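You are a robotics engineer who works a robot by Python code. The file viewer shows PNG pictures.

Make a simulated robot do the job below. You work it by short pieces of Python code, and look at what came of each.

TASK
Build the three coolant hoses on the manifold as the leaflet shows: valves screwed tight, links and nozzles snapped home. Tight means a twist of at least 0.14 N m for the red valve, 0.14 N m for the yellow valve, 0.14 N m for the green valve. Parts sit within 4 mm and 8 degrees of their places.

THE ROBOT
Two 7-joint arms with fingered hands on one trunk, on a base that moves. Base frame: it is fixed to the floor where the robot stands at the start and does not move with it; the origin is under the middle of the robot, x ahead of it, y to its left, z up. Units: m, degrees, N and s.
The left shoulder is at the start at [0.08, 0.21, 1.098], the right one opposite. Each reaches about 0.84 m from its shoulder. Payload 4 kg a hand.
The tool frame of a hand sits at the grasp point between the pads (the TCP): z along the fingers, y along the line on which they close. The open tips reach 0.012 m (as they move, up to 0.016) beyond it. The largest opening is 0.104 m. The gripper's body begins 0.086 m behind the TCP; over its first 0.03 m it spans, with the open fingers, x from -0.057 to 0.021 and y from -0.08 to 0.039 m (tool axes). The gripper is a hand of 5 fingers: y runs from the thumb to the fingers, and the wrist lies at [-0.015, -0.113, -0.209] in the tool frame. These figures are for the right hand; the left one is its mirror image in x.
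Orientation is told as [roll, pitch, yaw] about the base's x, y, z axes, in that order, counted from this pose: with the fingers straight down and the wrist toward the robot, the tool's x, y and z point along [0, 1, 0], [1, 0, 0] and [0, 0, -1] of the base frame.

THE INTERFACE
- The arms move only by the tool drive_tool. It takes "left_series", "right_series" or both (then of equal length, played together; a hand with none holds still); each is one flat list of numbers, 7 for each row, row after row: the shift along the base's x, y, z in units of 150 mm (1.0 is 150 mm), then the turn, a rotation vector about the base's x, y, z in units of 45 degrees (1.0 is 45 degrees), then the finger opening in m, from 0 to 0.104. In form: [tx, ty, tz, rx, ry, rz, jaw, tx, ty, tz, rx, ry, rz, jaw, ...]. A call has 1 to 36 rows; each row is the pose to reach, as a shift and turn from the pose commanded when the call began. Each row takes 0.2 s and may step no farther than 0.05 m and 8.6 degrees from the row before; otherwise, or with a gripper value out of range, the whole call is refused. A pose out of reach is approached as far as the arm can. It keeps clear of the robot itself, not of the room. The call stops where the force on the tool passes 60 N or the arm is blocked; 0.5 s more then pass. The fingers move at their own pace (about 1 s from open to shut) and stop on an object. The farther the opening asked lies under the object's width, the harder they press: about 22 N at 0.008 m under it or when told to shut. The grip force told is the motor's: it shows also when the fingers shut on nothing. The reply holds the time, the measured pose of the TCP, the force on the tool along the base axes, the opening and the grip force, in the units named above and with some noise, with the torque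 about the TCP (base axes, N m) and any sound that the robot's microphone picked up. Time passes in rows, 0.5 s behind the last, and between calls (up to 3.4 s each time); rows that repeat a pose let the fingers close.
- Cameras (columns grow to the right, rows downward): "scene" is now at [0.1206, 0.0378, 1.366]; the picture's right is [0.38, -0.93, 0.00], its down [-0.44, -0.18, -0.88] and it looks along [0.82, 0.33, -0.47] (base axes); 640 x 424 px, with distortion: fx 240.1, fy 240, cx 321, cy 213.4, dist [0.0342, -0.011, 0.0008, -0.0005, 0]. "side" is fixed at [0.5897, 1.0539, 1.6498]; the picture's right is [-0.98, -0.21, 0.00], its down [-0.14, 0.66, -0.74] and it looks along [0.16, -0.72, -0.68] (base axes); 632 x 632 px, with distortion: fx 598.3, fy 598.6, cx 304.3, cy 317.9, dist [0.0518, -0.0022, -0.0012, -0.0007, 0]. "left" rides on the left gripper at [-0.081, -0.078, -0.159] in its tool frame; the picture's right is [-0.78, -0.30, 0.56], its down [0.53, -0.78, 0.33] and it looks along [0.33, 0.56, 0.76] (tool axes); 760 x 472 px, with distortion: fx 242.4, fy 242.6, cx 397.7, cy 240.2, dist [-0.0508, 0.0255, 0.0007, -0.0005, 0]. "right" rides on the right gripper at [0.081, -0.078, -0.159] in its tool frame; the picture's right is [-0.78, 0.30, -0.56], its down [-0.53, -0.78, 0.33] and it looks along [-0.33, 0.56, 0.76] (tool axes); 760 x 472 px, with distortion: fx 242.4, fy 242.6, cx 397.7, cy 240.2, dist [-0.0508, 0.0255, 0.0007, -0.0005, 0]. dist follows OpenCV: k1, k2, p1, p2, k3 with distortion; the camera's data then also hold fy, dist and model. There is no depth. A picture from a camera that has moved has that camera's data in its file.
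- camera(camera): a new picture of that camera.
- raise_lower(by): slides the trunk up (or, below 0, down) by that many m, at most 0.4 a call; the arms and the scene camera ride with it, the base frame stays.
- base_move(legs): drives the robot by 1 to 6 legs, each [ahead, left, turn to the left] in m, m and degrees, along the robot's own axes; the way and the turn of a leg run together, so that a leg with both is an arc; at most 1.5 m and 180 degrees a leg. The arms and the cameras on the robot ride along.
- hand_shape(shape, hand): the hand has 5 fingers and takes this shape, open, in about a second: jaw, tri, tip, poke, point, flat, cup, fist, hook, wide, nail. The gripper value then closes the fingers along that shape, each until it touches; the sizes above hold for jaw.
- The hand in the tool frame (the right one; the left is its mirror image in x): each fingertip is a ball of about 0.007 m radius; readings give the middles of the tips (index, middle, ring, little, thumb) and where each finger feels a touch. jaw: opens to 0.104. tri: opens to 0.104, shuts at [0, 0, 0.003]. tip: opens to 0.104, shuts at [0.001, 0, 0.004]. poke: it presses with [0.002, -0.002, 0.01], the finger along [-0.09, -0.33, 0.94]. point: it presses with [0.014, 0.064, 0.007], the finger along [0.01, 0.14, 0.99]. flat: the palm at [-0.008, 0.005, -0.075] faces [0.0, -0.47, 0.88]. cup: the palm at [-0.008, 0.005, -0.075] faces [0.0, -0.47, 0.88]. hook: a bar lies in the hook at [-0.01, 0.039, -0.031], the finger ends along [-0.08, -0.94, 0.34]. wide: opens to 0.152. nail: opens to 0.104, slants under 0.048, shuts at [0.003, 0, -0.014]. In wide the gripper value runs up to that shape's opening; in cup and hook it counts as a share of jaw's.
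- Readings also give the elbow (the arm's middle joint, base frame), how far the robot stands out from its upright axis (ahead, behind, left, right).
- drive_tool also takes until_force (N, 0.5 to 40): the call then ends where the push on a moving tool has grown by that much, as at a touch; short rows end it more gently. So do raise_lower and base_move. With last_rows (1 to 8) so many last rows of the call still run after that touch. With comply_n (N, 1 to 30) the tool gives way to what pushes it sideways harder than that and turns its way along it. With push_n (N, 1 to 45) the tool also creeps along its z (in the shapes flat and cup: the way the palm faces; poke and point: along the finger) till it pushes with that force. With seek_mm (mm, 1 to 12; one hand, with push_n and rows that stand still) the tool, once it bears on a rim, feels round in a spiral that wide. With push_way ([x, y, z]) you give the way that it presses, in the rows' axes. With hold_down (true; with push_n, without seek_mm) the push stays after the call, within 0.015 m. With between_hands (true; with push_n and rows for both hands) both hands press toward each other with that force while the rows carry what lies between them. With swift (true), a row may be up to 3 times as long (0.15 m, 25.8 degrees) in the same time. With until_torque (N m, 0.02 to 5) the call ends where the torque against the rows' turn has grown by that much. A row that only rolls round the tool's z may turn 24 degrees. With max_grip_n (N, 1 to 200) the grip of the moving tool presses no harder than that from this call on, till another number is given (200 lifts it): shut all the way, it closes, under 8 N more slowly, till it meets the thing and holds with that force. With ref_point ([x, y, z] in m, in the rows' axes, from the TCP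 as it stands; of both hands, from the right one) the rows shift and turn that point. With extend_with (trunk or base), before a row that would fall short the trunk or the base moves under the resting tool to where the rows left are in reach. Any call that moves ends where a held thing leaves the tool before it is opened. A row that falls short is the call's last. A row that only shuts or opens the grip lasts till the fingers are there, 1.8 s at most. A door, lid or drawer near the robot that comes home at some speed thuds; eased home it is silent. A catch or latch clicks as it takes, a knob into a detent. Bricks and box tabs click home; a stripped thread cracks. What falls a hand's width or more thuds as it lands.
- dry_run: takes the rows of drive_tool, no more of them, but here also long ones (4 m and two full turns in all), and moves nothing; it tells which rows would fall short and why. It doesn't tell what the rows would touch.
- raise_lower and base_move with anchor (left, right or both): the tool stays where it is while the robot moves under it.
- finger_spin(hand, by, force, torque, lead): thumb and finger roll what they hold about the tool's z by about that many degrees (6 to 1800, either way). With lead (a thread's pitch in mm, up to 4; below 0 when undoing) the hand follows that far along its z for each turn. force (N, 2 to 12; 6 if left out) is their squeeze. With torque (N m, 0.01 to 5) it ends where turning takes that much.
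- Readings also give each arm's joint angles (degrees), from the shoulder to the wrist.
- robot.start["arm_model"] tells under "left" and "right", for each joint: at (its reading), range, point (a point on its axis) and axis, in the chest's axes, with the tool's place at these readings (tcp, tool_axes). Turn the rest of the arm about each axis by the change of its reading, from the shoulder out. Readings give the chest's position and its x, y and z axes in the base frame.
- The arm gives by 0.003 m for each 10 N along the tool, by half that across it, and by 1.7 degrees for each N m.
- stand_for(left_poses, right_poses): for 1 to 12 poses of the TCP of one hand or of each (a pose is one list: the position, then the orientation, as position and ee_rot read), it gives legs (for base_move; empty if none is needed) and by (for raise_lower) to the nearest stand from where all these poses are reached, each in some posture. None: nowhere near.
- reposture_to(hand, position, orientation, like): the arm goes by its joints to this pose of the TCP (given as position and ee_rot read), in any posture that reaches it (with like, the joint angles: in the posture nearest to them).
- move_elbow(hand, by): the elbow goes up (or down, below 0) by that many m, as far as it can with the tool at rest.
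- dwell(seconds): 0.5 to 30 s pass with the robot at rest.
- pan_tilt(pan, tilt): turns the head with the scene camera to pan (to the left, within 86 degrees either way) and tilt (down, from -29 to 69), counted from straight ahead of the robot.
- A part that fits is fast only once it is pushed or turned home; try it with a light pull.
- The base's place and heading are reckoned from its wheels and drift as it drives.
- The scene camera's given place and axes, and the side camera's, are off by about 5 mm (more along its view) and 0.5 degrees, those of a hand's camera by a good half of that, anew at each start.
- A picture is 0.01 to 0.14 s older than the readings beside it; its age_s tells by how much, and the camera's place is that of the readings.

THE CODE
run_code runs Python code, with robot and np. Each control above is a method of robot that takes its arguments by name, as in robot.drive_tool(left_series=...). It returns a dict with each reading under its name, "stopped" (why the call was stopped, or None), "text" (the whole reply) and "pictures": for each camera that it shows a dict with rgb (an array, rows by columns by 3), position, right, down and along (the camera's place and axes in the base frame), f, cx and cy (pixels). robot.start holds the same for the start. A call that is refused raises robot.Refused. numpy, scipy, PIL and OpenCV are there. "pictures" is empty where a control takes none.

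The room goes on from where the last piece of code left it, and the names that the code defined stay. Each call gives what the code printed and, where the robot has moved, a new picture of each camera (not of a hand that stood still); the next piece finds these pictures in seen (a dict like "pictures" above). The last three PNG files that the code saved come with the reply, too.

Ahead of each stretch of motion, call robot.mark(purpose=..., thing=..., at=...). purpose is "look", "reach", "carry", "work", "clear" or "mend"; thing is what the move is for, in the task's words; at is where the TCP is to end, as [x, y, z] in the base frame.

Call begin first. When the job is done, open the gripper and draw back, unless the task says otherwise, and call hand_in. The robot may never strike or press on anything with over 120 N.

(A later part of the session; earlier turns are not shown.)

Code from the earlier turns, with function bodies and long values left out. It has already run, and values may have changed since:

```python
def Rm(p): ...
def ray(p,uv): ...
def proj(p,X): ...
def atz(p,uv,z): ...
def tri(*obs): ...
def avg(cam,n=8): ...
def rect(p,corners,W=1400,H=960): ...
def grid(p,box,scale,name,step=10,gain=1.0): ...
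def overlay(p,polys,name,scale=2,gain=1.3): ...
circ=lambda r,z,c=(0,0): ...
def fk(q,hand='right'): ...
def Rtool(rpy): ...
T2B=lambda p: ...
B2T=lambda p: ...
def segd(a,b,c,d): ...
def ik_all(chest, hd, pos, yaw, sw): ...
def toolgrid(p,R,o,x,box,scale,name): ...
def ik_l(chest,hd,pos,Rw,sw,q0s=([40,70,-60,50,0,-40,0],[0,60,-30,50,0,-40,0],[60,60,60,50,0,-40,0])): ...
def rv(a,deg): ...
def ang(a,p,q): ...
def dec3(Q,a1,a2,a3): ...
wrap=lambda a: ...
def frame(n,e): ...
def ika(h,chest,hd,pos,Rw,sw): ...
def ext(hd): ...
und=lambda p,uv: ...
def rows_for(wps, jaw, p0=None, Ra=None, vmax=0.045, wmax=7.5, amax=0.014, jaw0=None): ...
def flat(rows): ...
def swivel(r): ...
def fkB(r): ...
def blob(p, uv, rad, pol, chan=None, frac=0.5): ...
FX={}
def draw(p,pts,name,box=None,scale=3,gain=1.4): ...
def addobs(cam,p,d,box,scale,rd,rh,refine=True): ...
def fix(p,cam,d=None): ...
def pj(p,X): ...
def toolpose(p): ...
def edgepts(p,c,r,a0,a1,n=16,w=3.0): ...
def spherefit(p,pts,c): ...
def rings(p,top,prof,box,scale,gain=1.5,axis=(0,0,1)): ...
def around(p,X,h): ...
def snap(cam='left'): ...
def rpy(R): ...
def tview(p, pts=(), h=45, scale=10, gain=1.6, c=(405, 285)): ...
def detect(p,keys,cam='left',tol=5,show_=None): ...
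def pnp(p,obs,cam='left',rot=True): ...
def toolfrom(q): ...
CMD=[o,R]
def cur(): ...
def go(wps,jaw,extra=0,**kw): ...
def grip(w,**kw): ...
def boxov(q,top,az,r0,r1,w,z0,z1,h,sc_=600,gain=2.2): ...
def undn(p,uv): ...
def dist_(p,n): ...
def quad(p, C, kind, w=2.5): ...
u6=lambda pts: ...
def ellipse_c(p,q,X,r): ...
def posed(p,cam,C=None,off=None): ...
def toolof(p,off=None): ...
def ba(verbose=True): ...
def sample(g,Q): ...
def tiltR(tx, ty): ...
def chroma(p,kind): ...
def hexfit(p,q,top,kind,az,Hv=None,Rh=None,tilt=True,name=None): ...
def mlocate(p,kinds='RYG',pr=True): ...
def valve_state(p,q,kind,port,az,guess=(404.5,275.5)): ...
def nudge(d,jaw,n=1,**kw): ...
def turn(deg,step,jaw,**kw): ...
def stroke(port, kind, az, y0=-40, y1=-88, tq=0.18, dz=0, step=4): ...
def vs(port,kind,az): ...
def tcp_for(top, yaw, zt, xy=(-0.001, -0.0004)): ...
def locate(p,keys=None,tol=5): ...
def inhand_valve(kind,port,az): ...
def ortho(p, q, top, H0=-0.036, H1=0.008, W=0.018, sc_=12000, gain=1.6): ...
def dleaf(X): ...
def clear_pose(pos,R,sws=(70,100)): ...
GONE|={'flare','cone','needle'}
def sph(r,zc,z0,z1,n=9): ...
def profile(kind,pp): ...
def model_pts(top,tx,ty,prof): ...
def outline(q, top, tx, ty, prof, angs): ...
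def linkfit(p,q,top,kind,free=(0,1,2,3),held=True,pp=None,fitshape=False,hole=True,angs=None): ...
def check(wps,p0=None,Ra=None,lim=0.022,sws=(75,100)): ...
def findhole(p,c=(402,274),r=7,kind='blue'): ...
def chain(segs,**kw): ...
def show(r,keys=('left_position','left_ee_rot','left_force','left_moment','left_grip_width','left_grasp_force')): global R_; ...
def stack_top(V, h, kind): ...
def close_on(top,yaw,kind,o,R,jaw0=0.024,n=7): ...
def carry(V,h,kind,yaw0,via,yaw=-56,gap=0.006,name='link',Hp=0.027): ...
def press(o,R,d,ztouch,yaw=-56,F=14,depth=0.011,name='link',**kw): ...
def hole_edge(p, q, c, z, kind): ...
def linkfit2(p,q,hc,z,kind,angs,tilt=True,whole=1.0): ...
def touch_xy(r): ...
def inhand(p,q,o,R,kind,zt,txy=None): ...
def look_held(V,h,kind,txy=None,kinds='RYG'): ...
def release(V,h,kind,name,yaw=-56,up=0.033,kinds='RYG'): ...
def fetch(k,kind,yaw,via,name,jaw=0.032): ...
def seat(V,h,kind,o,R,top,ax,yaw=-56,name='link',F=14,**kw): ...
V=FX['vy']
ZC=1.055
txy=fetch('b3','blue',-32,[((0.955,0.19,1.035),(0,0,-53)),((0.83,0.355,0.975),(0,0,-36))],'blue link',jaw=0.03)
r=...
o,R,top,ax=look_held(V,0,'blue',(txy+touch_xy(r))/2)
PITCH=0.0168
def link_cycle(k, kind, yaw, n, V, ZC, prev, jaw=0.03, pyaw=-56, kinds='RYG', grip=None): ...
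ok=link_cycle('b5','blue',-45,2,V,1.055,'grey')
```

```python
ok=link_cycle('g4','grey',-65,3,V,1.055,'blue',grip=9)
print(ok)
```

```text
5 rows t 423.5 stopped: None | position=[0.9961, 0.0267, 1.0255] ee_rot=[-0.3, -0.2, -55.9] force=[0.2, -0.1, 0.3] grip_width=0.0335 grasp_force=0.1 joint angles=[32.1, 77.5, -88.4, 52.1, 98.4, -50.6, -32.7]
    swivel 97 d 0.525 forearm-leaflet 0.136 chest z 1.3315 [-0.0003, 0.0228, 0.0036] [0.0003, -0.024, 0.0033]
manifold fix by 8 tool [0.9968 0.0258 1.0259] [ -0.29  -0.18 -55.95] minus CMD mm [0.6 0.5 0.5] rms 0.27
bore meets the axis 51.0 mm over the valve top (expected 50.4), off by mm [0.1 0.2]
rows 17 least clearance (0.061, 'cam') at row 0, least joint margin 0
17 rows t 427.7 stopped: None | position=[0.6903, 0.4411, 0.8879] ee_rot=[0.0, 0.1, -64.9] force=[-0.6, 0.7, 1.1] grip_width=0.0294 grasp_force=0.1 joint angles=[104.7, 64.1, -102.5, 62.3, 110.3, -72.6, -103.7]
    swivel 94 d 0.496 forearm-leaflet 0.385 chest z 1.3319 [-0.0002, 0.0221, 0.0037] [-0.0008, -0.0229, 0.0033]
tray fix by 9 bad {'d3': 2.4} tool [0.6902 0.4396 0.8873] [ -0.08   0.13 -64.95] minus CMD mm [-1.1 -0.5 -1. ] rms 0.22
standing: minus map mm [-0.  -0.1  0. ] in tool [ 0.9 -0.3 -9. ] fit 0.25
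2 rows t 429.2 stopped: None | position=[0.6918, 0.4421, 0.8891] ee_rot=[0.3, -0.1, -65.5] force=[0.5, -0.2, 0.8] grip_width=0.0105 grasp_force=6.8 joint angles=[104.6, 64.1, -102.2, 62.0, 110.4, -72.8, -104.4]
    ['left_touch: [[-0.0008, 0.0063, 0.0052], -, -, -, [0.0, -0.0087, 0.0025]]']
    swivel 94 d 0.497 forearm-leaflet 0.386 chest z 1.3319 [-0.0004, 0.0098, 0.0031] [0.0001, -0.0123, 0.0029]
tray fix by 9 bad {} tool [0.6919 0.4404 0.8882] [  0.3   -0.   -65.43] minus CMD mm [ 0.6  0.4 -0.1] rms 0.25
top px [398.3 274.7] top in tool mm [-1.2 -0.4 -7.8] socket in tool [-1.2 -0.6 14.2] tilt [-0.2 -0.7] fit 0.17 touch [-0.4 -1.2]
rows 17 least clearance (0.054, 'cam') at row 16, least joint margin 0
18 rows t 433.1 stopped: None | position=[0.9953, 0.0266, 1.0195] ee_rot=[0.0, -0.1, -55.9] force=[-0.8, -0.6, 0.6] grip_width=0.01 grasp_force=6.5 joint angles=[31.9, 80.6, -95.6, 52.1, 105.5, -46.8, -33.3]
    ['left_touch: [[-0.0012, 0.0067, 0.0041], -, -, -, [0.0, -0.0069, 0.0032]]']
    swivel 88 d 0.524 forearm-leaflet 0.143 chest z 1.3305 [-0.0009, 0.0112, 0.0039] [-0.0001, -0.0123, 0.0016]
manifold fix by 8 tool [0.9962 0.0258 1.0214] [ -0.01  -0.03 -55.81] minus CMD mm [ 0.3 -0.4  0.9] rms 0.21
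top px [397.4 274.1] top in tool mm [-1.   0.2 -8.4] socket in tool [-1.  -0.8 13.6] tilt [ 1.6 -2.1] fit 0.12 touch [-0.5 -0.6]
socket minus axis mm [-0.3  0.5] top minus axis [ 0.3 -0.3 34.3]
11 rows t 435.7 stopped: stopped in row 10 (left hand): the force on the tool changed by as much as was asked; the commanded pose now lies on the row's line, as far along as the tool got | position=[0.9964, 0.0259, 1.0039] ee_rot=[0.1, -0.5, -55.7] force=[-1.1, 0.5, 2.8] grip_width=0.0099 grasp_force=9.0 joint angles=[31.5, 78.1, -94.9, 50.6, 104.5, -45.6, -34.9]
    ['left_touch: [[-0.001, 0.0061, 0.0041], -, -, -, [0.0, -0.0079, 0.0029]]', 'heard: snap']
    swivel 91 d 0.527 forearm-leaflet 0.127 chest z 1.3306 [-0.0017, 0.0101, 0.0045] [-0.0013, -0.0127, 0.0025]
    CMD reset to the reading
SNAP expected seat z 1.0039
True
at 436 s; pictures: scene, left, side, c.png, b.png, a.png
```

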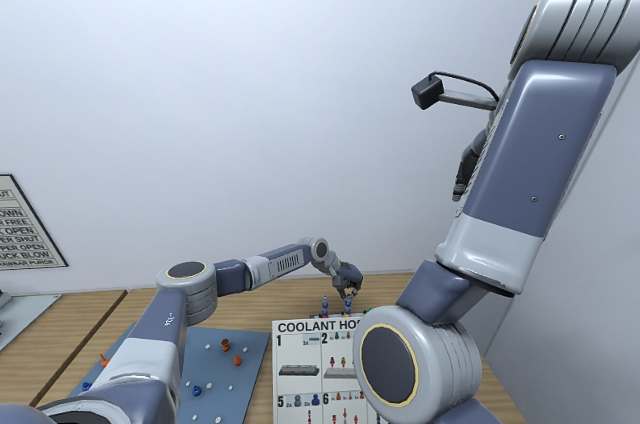

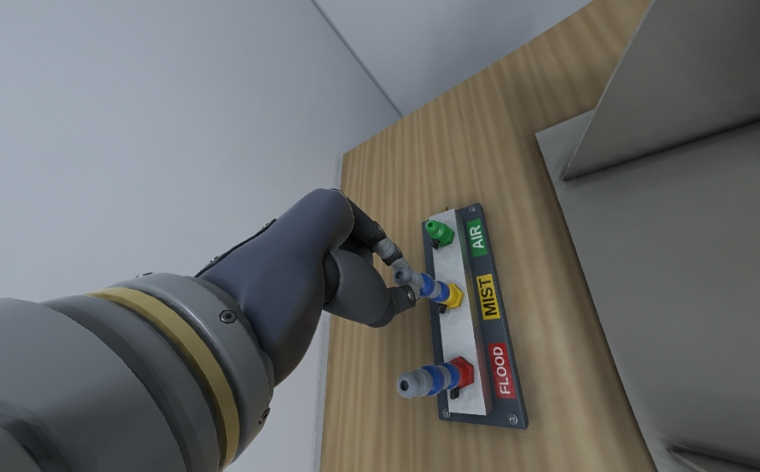

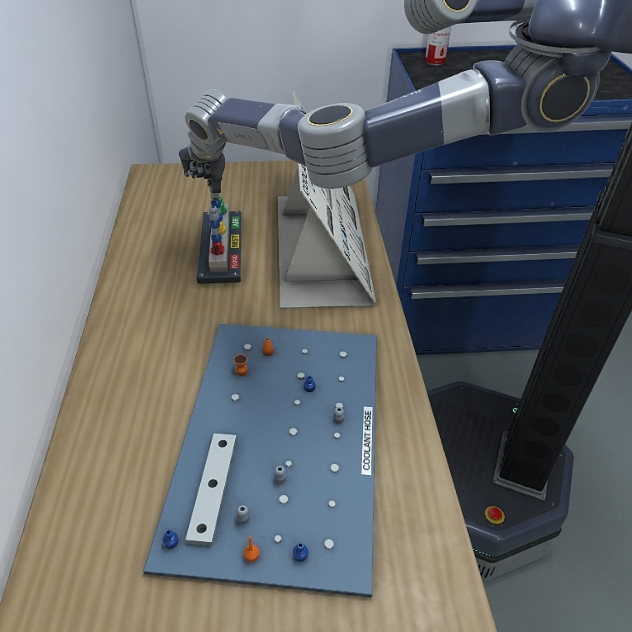

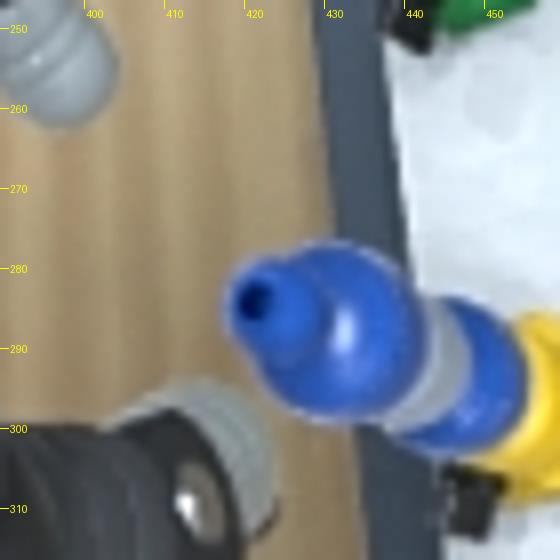

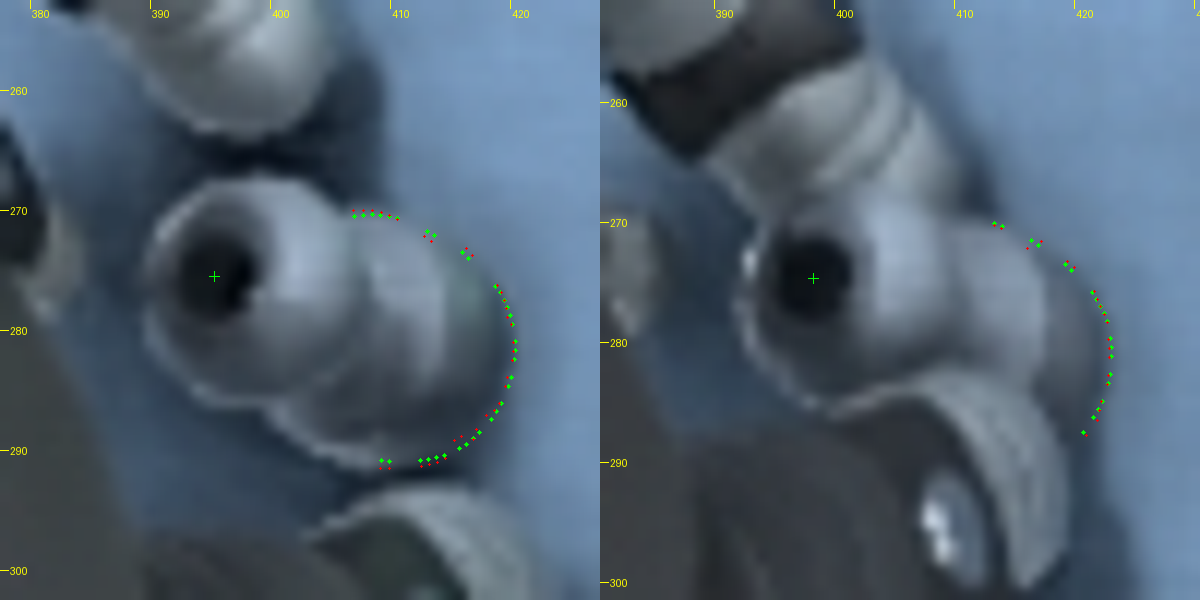

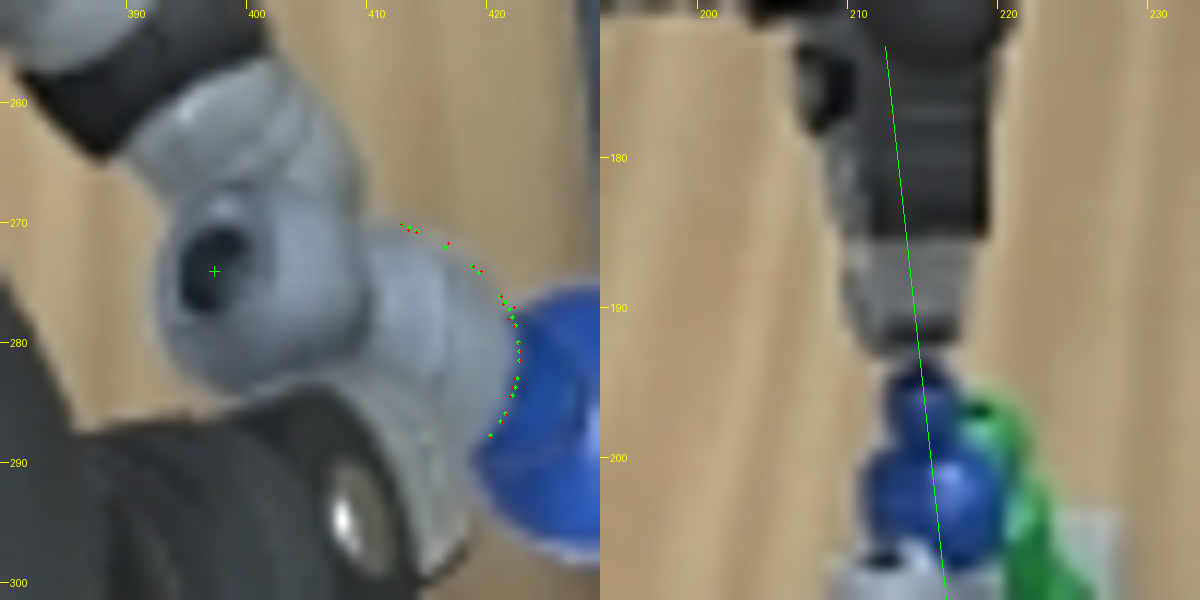

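```python
ok=link_cycle('b4','blue',-60,4,V,1.06,'grey')
print(ok)
```

```text
5 rows t 438.0 stopped: None | position=[0.9961, 0.0265, 1.0401] ee_rot=[-0.3, 0.1, -55.6] force=[0.3, 1.0, 0.1] grip_width=0.0327 grasp_force=0.1 joint angles=[32.3, 81.8, -93.2, 53.0, 104.0, -49.5, -31.6]
    swivel 91 d 0.522 forearm-leaflet 0.154 chest z 1.3309 [0.0007, 0.0229, 0.0048] [0.0003, -0.0238, 0.0036]
manifold fix by 8 tool [0.9972 0.0257 1.0407] [ -0.33   0.1  -55.72] minus CMD mm [ 0.9  0.2 -1.6] rms 0.28
bore meets the axis 67.3 mm over the valve top (expected 67.2), off by mm [0.  0.1]
rows 16 least clearance (0.063, 'cam') at row 5, least joint margin 0
16 rows t 441.7 stopped: None | position=[0.7136, 0.3936, 0.8925] ee_rot=[0.1, -0.1, -60.3] force=[0.1, 0.8, -0.1] grip_width=0.03 grasp_force=0.1 joint angles=[105.6, 63.2, -104.5, 72.5, 107.4, -64.7, -91.3]
    swivel 95 d 0.463 forearm-leaflet 0.334 chest z 1.3296 [-0.001, 0.0215, 0.0035] [0.0005, -0.0235, 0.003]
tray fix by 7 bad {'d5': 1.3} tool [0.7136 0.3927 0.8927] [  0.11  -0.1  -60.22] minus CMD mm [-1.1  0.1  0.3] rms 0.34
standing: minus map mm [0.6 0.  0. ] in tool [ 1.1  0.5 -3.4] fit 0.27
2 rows t 443.6 stopped: None | position=[0.7164, 0.3933, 0.8916] ee_rot=[0.1, -0.1, -60.3] force=[0.2, -0.7, -0.6] grip_width=0.0094 grasp_force=6.6 joint angles=[105.4, 63.2, -104.4, 72.3, 107.4, -64.7, -91.2]
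    ['left_touch: [[-0.0003, 0.0044, 0.0035], -, -, -, [-0.0016, -0.0078, 0.0028]]']
    swivel 96 d 0.464 forearm-leaflet 0.333 chest z 1.3296 [-0.0017, 0.0085, 0.0044] [0.0004, -0.0131, 0.0034]
tray fix by 7 bad {'d5': 1.2} tool [0.7154 0.3924 0.8923] [  0.12  -0.13 -60.23] minus CMD mm [ 0.2 -0.2 -0.1] rms 0.23
top px [400.3 276.7] top in tool mm [-0.8 -1.2 -4.7] socket in tool [-0.7 -1.  17.3] tilt [-0.6  0.2] fit 0.06 touch [-1.  -1.7]
rows 16 least clearance (0.07, 'cam') at row 15, least joint margin 0
17 rows t 447.5 stopped: None | position=[0.9954, 0.0267, 1.0401] ee_rot=[-0.1, 0.2, -55.6] force=[-0.3, 0.4, -0.1] grip_width=0.009 grasp_force=7.0 joint angles=[32.4, 83.3, -94.9, 53.6, 105.9, -48.9, -31.3]
    ['left_touch: [[-0.0015, 0.0051, 0.0036], -, -, -, [-0.0008, -0.0074, 0.0029]]']
    swivel 89 d 0.520 forearm-leaflet 0.155 chest z 1.3268 [-0.001, 0.0096, 0.0037] [-0.0007, -0.0129, 0.0031]
manifold fix by 8 tool [0.996  0.0261 1.0409] [ -0.23   0.06 -55.74] minus CMD mm [ 0.1 -0.1 -0.7] rms 0.24
top px [400.2 276.3] top in tool mm [-0.8 -0.8 -4.7] socket in tool [-0.4 -1.1 17.3] tilt [-0.2 -1.2] fit 0.09 touch [-1.  -1.4]
socket minus axis mm [-0.3  1.4] top minus axis [-0.4  0.9 33.3]
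11 rows t 450.2 stopped: stopped in row 11 (left hand): the force on the tool changed by as much as was asked; the commanded pose now lies on the row's line, as far along as the tool got | position=[0.9958, 0.0249, 1.0235] ee_rot=[0.1, -0.1, -56.2] force=[-0.5, 0.0, 3.2] grip_width=0.009 grasp_force=7.0 joint angles=[31.7, 80.8, -94.2, 52.1, 104.7, -48.0, -33.2]
    ['left_touch: [[-0.0016, 0.0056, 0.004], -, -, -, [-0.0007, -0.008, 0.0026]]', 'heard: snap']
    swivel 90 d 0.524 forearm-leaflet 0.142 chest z 1.3267 [-0.001, 0.0096, 0.0037] [-0.0013, -0.0132, 0.0017]
    CMD reset to the reading
SNAP expected seat z 1.0244
True
at 450 s; pictures: scene, left, side, c.png, b.png, a.png
```

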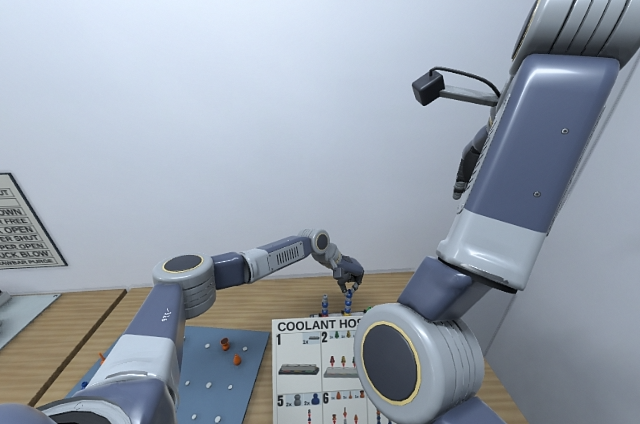

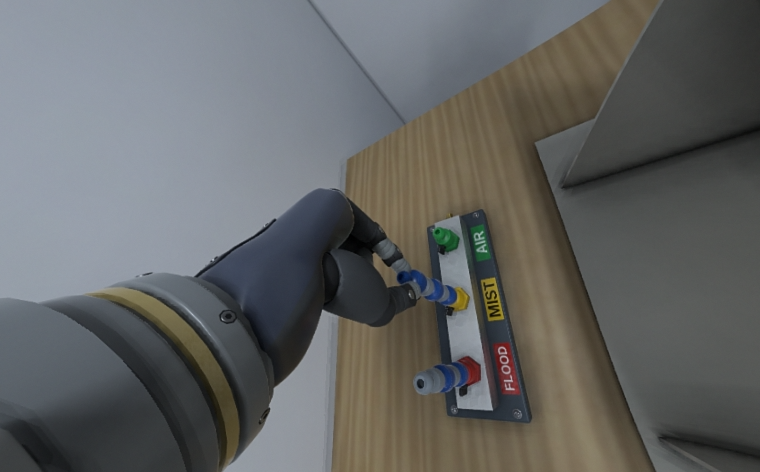

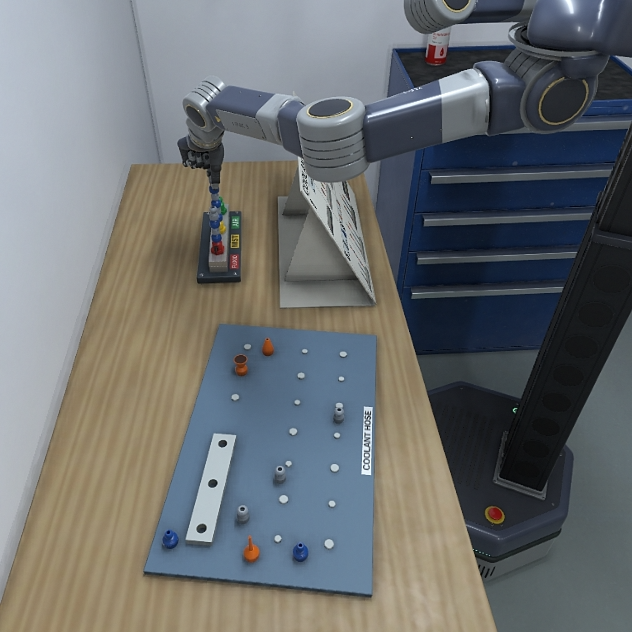

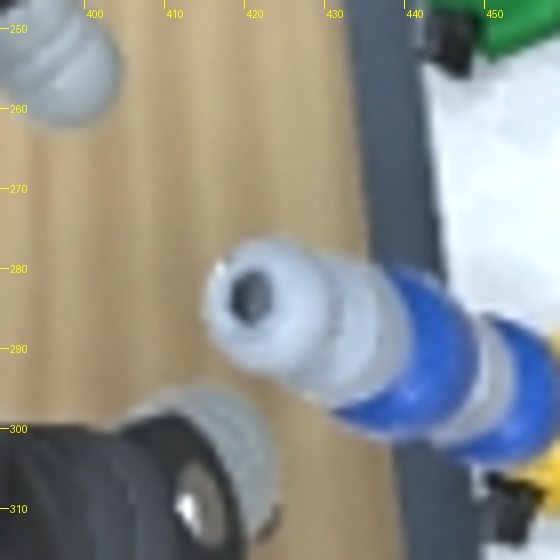

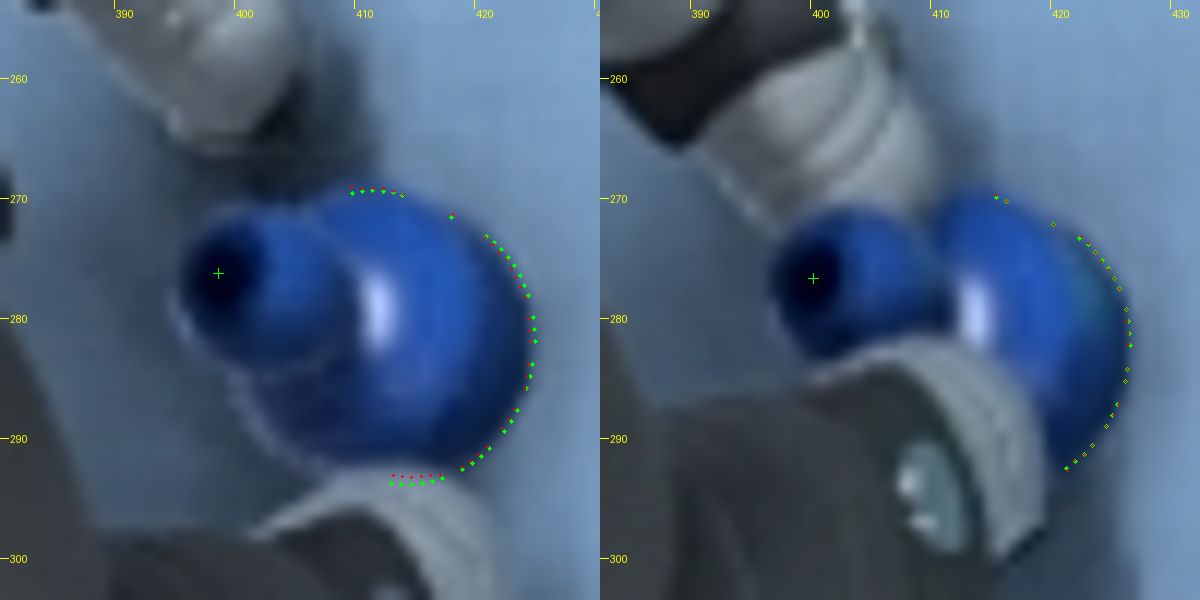

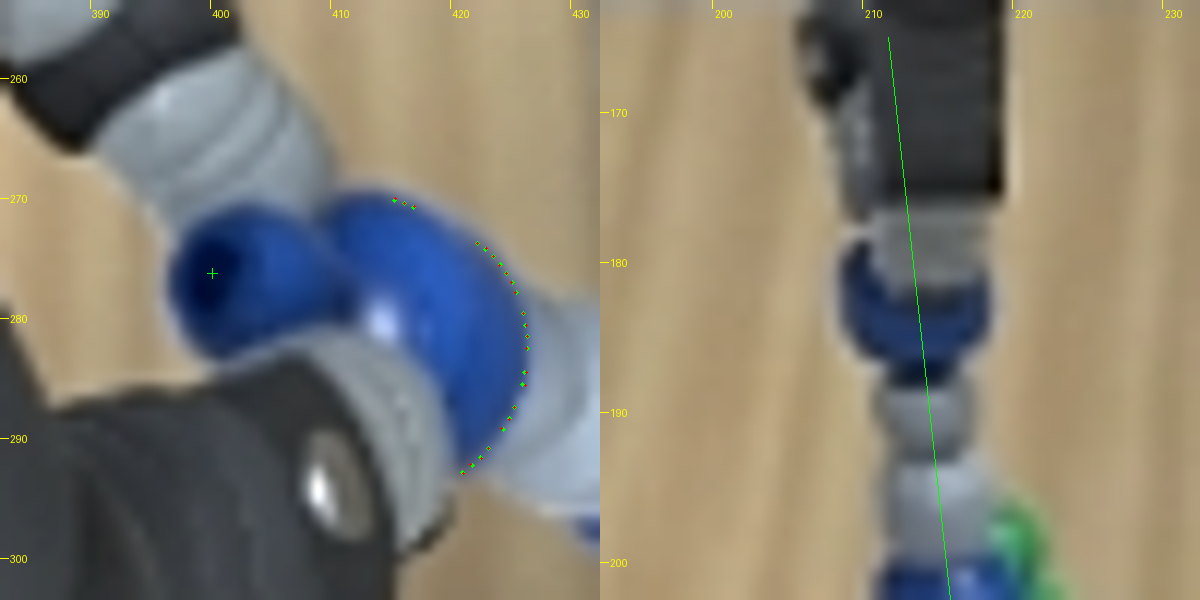

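```python
ok=link_cycle('g5','grey',-65,5,V,1.07,'blue',grip=9)
print(ok)
```

```text
5 rows t 453.1 stopped: None | position=[0.9951, 0.0266, 1.0586] ee_rot=[0.0, -0.1, -56.0] force=[0.1, -0.5, 0.7] grip_width=0.0331 grasp_force=0.1 joint angles=[32.9, 84.1, -92.5, 54.8, 104.2, -51.0, -30.3]
    swivel 90 d 0.517 forearm-leaflet 0.167 chest z 1.3267 [0.0003, 0.0231, 0.0044] [-0.0002, -0.0239, 0.0025]
manifold fix by 8 tool [0.9957 0.025  1.058 ] [  0.03  -0.09 -56.17] minus CMD mm [-0.6  0.1 -1.1] rms 0.14
bore meets the axis 83.9 mm over the valve top (expected 84.0), off by mm [0.1 0.4]
rows 18 least clearance (0.075, 'cam') at row 5, least joint margin -6
18 rows t 457.4 stopped: None | position=[0.6533, 0.4509, 0.8876] ee_rot=[0.3, 0.2, -64.9] force=[-0.6, -0.4, -0.1] grip_width=0.0307 grasp_force=0.0 joint angles=[105.2, 78.9, -125.2, 66.3, 136.7, -61.6, -114.8]
    swivel 66 d 0.483 forearm-leaflet 0.408 chest z 1.3249 [-0.0001, 0.0224, 0.0041] [0.0003, -0.0226, 0.0034]
tray fix by 7 bad {'d7': 2.2} tool [0.6537 0.4497 0.8886] [  0.29   0.37 -64.78] minus CMD mm [-0.4  0.1  0.4] rms 0.30
standing: minus map mm [-0.1 -0.3  0. ] in tool [-0.2  0.1 -7.6] fit 0.22
2 rows t 459.3 stopped: None | position=[0.654, 0.4503, 0.8886] ee_rot=[0.0, -0.3, -64.8] force=[-0.7, -0.6, 2.7] grip_width=0.0085 grasp_force=7.1 joint angles=[105.0, 78.6, -124.9, 65.6, 136.9, -62.4, -115.0]
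    ['left_touch: [[-0.0009, 0.0052, 0.0057], -, -, -, [-0.0003, -0.009, 0.0031]]']
    swivel 65 d 0.485 forearm-leaflet 0.409 chest z 1.3249 [-0.0009, 0.0084, 0.0041] [0.0002, -0.014, 0.0034]
tray fix by 8 bad {} tool [0.6543 0.4492 0.8886] [  0.22  -0.22 -64.75] minus CMD mm [ 0.3 -0.1  0.4] rms 0.30
top px [397.5 276.4] top in tool mm [-0.5 -1.7 -8.6] socket in tool [-0.5 -1.7 13.4] tilt [-0.3  0.3] fit 0.07 touch [-0.6 -1.9]
rows 18 least clearance (0.08, 'cam') at row 17, least joint margin -6
19 rows t 463.4 stopped: None | position=[0.9948, 0.0257, 1.0537] ee_rot=[-0.4, 0.0, -56.2] force=[0.2, -0.1, -0.3] grip_width=0.007 grasp_force=7.5 joint angles=[29.8, 94.7, -115.3, 53.6, 133.3, -41.2, -39.2]
    ['left_touch: [[0.0004, 0.0049, 0.0049], -, -, -, [0.0003, -0.0095, 0.0038]]']
    swivel 65 d 0.520 forearm-leaflet 0.191 chest z 1.3273 [-0.0009, 0.0084, 0.0041] [0.0002, -0.014, 0.0034]
manifold fix by 12 tool [0.996  0.0254 1.0547] [ -0.41   0.03 -56.32] minus CMD mm [ 0.2 -0.8  0.6] rms 0.22
top px [397.3 276.3] top in tool mm [-0.4 -1.5 -8.6] socket in tool [ 0.  -2.5 13.4] tilt [ 0.9 -2.4] fit 0.06 touch [-0.1 -2.1]
socket minus axis mm [-0.6  2. ] top minus axis [-0.3  1.1 34.2]
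11 rows t 466.0 stopped: stopped in row 10 (left hand): the force on the tool changed by as much as was asked; the commanded pose now lies on the row's line, as far along as the tool got | position=[0.998, 0.0268, 1.0388] ee_rot=[0.1, -0.6, -56.1] force=[-1.1, -0.7, 3.0] grip_width=0.0079 grasp_force=8.6 joint angles=[29.6, 92.2, -114.7, 52.7, 131.4, -39.6, -39.8]
    ['left_touch: [[-0.0012, 0.006, 0.0047], -, -, -, [-0.0002, -0.0093, 0.0034]]', 'heard: snap']
    swivel 67 d 0.522 forearm-leaflet 0.178 chest z 1.3263 [-0.0009, 0.0084, 0.0041] [-0.001, -0.0143, 0.0034]
    CMD reset to the reading
SNAP expected seat z 1.0373
True
at 466 s; pictures: scene, left, side, c.png, b.png, a.png
```

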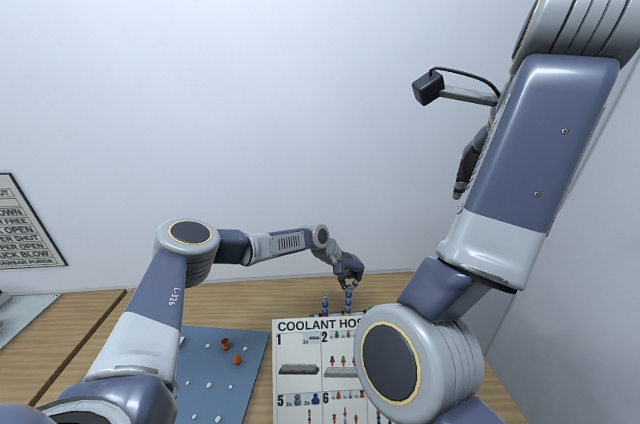

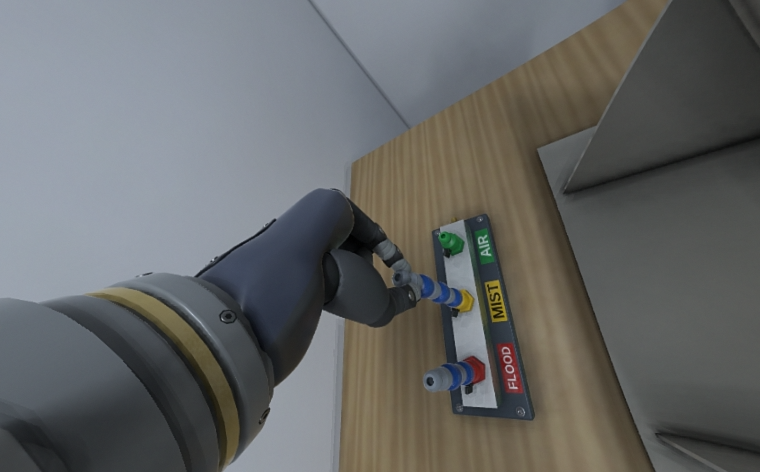

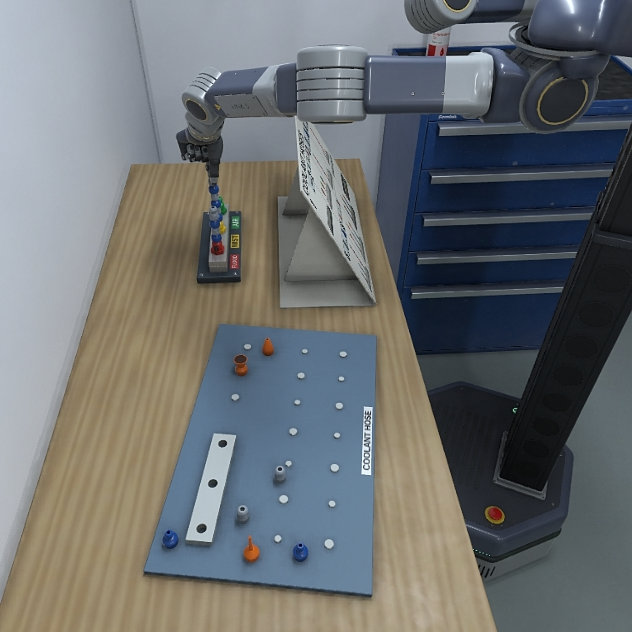

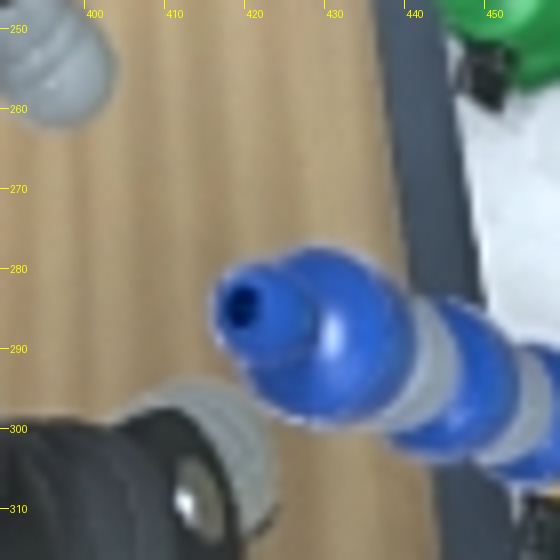

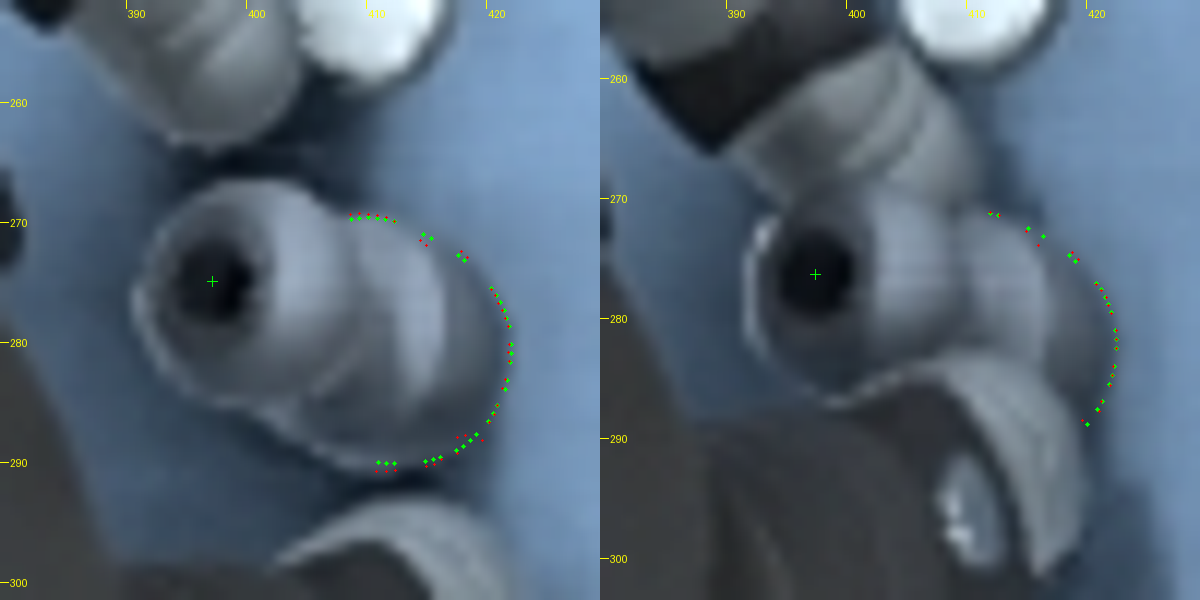

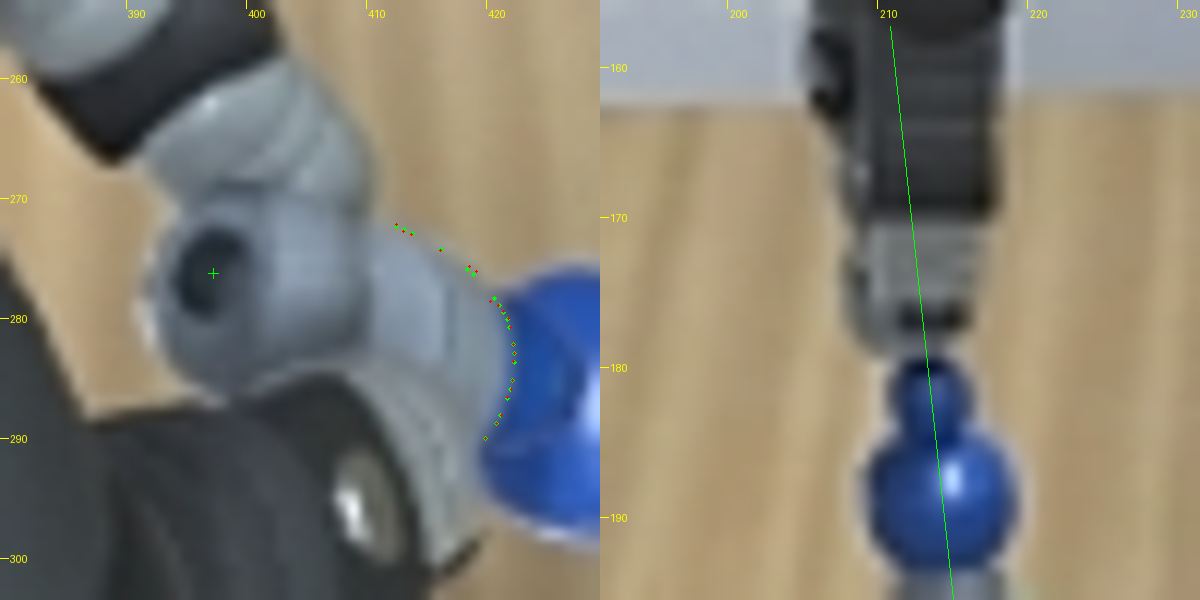

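```python
import cv2, inspect
from PIL import Image
cpos=np.array([-0.081,-0.078,-0.159]); Rr=np.array([[-0.78,-0.30,0.56],[0.53,-0.78,0.33],[0.33,0.56,0.76]])
U,S_,Vt=np.linalg.svd(Rr); Rr=U@Vt
def pjt(P):
    q=(np.atleast_2d(P)-cpos)@Rr.T
    uv,_=cv2.projectPoints(q.reshape(-1,1,3),np.zeros(3),np.zeros(3),np.array([[242.4,0,397.7],[0,242.6,240.2],[0,0,1]]),np.array([-0.0508,0.0255,0.0007,-0.0005,0]))
    return uv.reshape(-1,2)
im=seen['left']['rgb'].copy()
im=np.clip(255*(im/255.)**0.7,0,255).astype(np.uint8)
im=cv2.resize(im,None,fx=2,fy=2,interpolation=cv2.INTER_CUBIC)
d=FX['vy'][:2]-FX['vg'][:2]
for yaw,col in [(-40,(255,0,0)),(-50,(0,255,0)),(-58,(0,0,255)),(-65,(255,255,0))]:
    ey=np.array([np.cos(np.radians(yaw)),np.sin(np.radians(yaw))]); ex=np.array([-ey[1],ey[0]])
    x,y=d@ex,d@ey
    print(yaw,round(x,4),round(y,4))
    for z,r in [(-0.089,0.004),(-0.084,0.0075),(-0.068,0.009),(-0.052,0.011)]:
        a=np.linspace(0,2*np.pi,30)
        P=np.c_[x+r*np.cos(a),y+r*np.sin(a),np.full(30,z)]
        uv=pjt(P)*2+0.5
        cv2.polylines(im,[uv.astype(np.int32)],True,col,1)
Image.fromarray(im[300:944,300:1100]).save('a.png')
S=avg('side',6)
Image.fromarray(cv2.resize(S['rgb'][60:260,160:280].astype(np.uint8),None,fx=5,fy=5,interpolation=cv2.INTER_CUBIC)).save('b.png')
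S2=avg('scene',6)
Image.fromarray(cv2.resize(np.clip(255*(S2['rgb'][215:325,290:390]/255.)**0.7,0,255).astype(np.uint8),None,fx=8,fy=8,interpolation=cv2.INTER_CUBIC)).save('c.png')
```

```text
-40 0.0418 -0.0634
-50 0.0301 -0.0697
-58 0.0201 -0.0732
-65 0.0111 -0.0751
at 466 s; pictures: a.png, b.png, c.png
```

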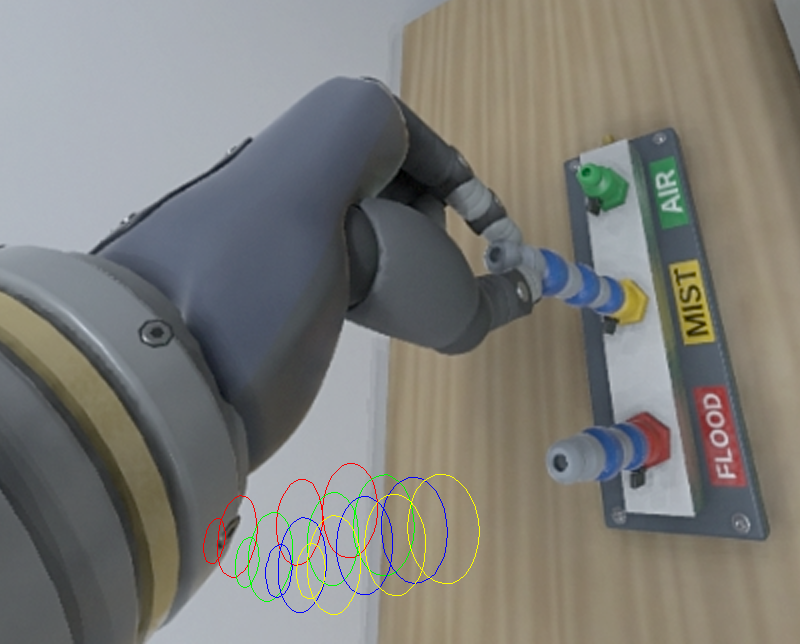

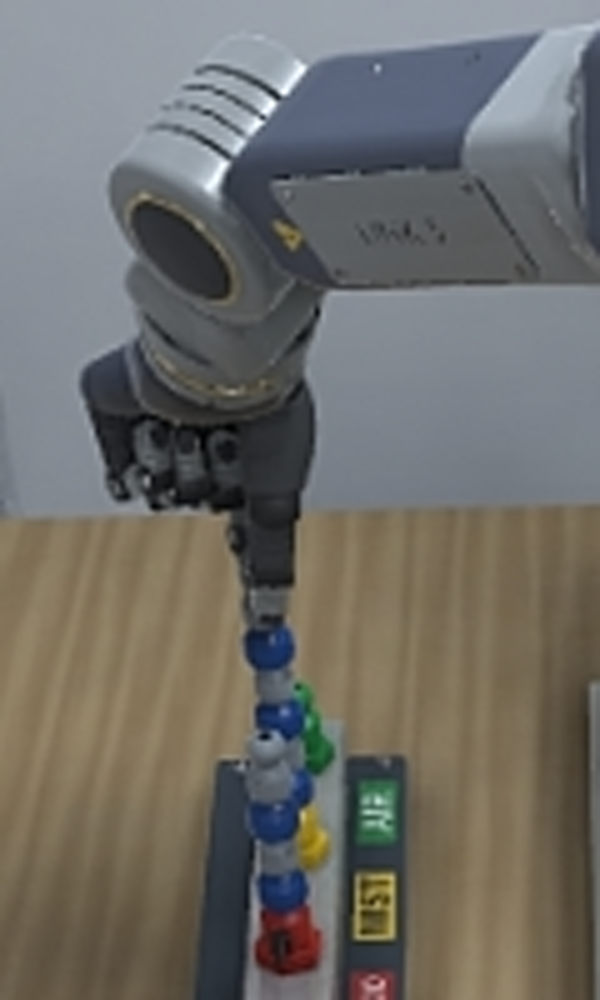

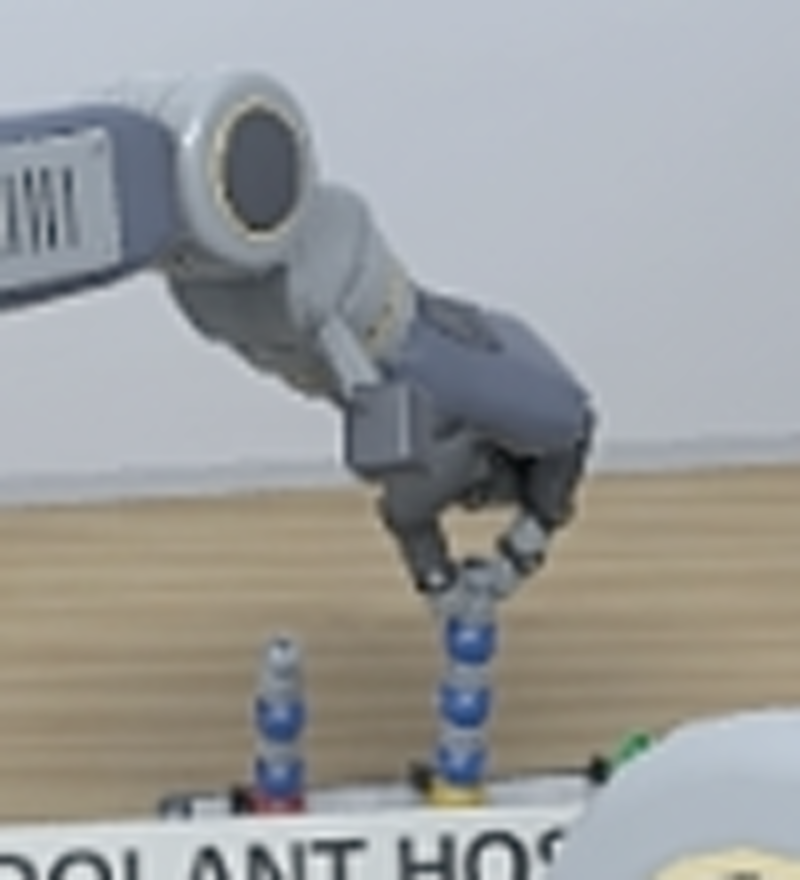

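```python
Vg=FX['vg']
for yaw in (-50,-54,-56,-58,-60):
    for z in (0.955,1.0,1.09):
        print(yaw,z,[clear_pose(np.array([Vg[0],Vg[1],z]),Rtool([0,0,yaw]),(s,)) for s in (65,80,100)])
for k,yaws in (('b7',(-20,5,30,55)),('b6',(20,40,55,70,85)),('g6',(-45,-20,0)),('g7',(-20,10,30))):
    for yaw in yaws:
        print(k,yaw,[clear_pose(tcp_for(FX[k],yaw,-0.004),Rtool([0,0,yaw]),(s,)) for s in (65,80,100)])
```

```text
-50 0.955 [(0.021, 'cam', 28), (0.021, 'cam', 31), (0.021, 'cam', 31)]
-50 1.0 [(0.036, 'cam', 29), (0.036, 'cam', 37), (0.036, 'cam', 37)]
-50 1.09 [(0.11, 'cam', 27), (0.11, 'cam', 32), (0.11, 'cam', 40)]
-54 0.955 [(0.024, 'cam', 27), (0.024, 'cam', 28), (0.024, 'cam', 28)]
-54 1.0 [(0.039, 'cam', 29), (0.039, 'cam', 34), (0.039, 'cam', 34)]
-54 1.09 [(0.112, 'cam', 27), (0.112, 'cam', 32), (0.112, 'cam', 39)]
-56 0.955 [(0.026, 'cam', 25), (0.026, 'cam', 26), (0.026, 'cam', 26)]
-56 1.0 [(0.04, 'cam', 28), (0.04, 'cam', 32), (0.04, 'cam', 32)]
-56 1.09 [(0.112, 'cam', 28), (0.112, 'cam', 33), (0.112, 'cam', 38)]
-58 0.955 [(0.028, 'cam', 23), (0.028, 'cam', 24), (0.028, 'cam', 24)]
-58 1.0 [(0.042, 'cam', 26), (0.042, 'cam', 31), (0.042, 'cam', 31)]
-58 1.09 [(0.113, 'cam', 28), (0.113, 'cam', 33), (0.113, 'cam', 36)]
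-60 0.955 [(0.03, 'cam', 21), (0.03, 'cam', 22), (0.03, 'cam', 22)]
-60 1.0 [(0.044, 'cam', 24), (0.044, 'cam', 29), (0.044, 'cam', 29)]
-60 1.09 [(0.114, 'cam', 27), (0.114, 'cam', 33), (0.114, 'cam', 35)]
b7 -20 [(-1.0, 'reach', 99), (-1.0, 'reach', 99), (-1.0, 'reach', 99)]
b7 5 [(0.412, 'cam', 6), (0.412, 'cam', 4), (0.399, 'elb100', 4)]
b7 30 [(0.377, 'cam', 0), (0.377, 'cam', -3), (0.377, 'cam', -5)]
b7 55 [(0.361, 'cam', 0), (0.361, 'cam', -4), (0.361, 'cam', -6)]
b6 20 [(-1.0, 'reach', 99), (-1.0, 'reach', 99), (-1.0, 'reach', 99)]
b6 40 [(-1.0, 'reach', 99), (-1.0, 'reach', 99), (-1.0, 'reach', 99)]
b6 55 [(0.266, 'elb65', 3), (0.265, 'elb80', 3), (0.262, 'elb100', 3)]
b6 70 [(0.245, 'elb65', 0), (0.245, 'elb80', 0), (0.242, 'elb100', 0)]
b6 85 [(-1.0, 'reach', 99), (-1.0, 'reach', 99), (-1.0, 'reach', 99)]
g6 -45 [(0.359, 'elb65', 15), (0.357, 'elb80', 18), (0.348, 'elb100', 18)]
g6 -20 [(0.341, 'cam', 7), (0.341, 'cam', 5), (0.341, 'cam', 3)]
g6 0 [(0.303, 'cam', 2), (0.303, 'cam', -1), (0.303, 'cam', -3)]
g7 -20 [(-1.0, 'reach', 99), (-1.0, 'reach', 99), (-1.0, 'reach', 99)]
g7 10 [(0.346, 'cam', 13), (0.346, 'cam', 12), (0.346, 'cam', 11)]
g7 30 [(0.321, 'cam', 10), (0.321, 'cam', 8), (0.321, 'cam', 6)]
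at 466 s; pictures: none, as the robot has not moved
```

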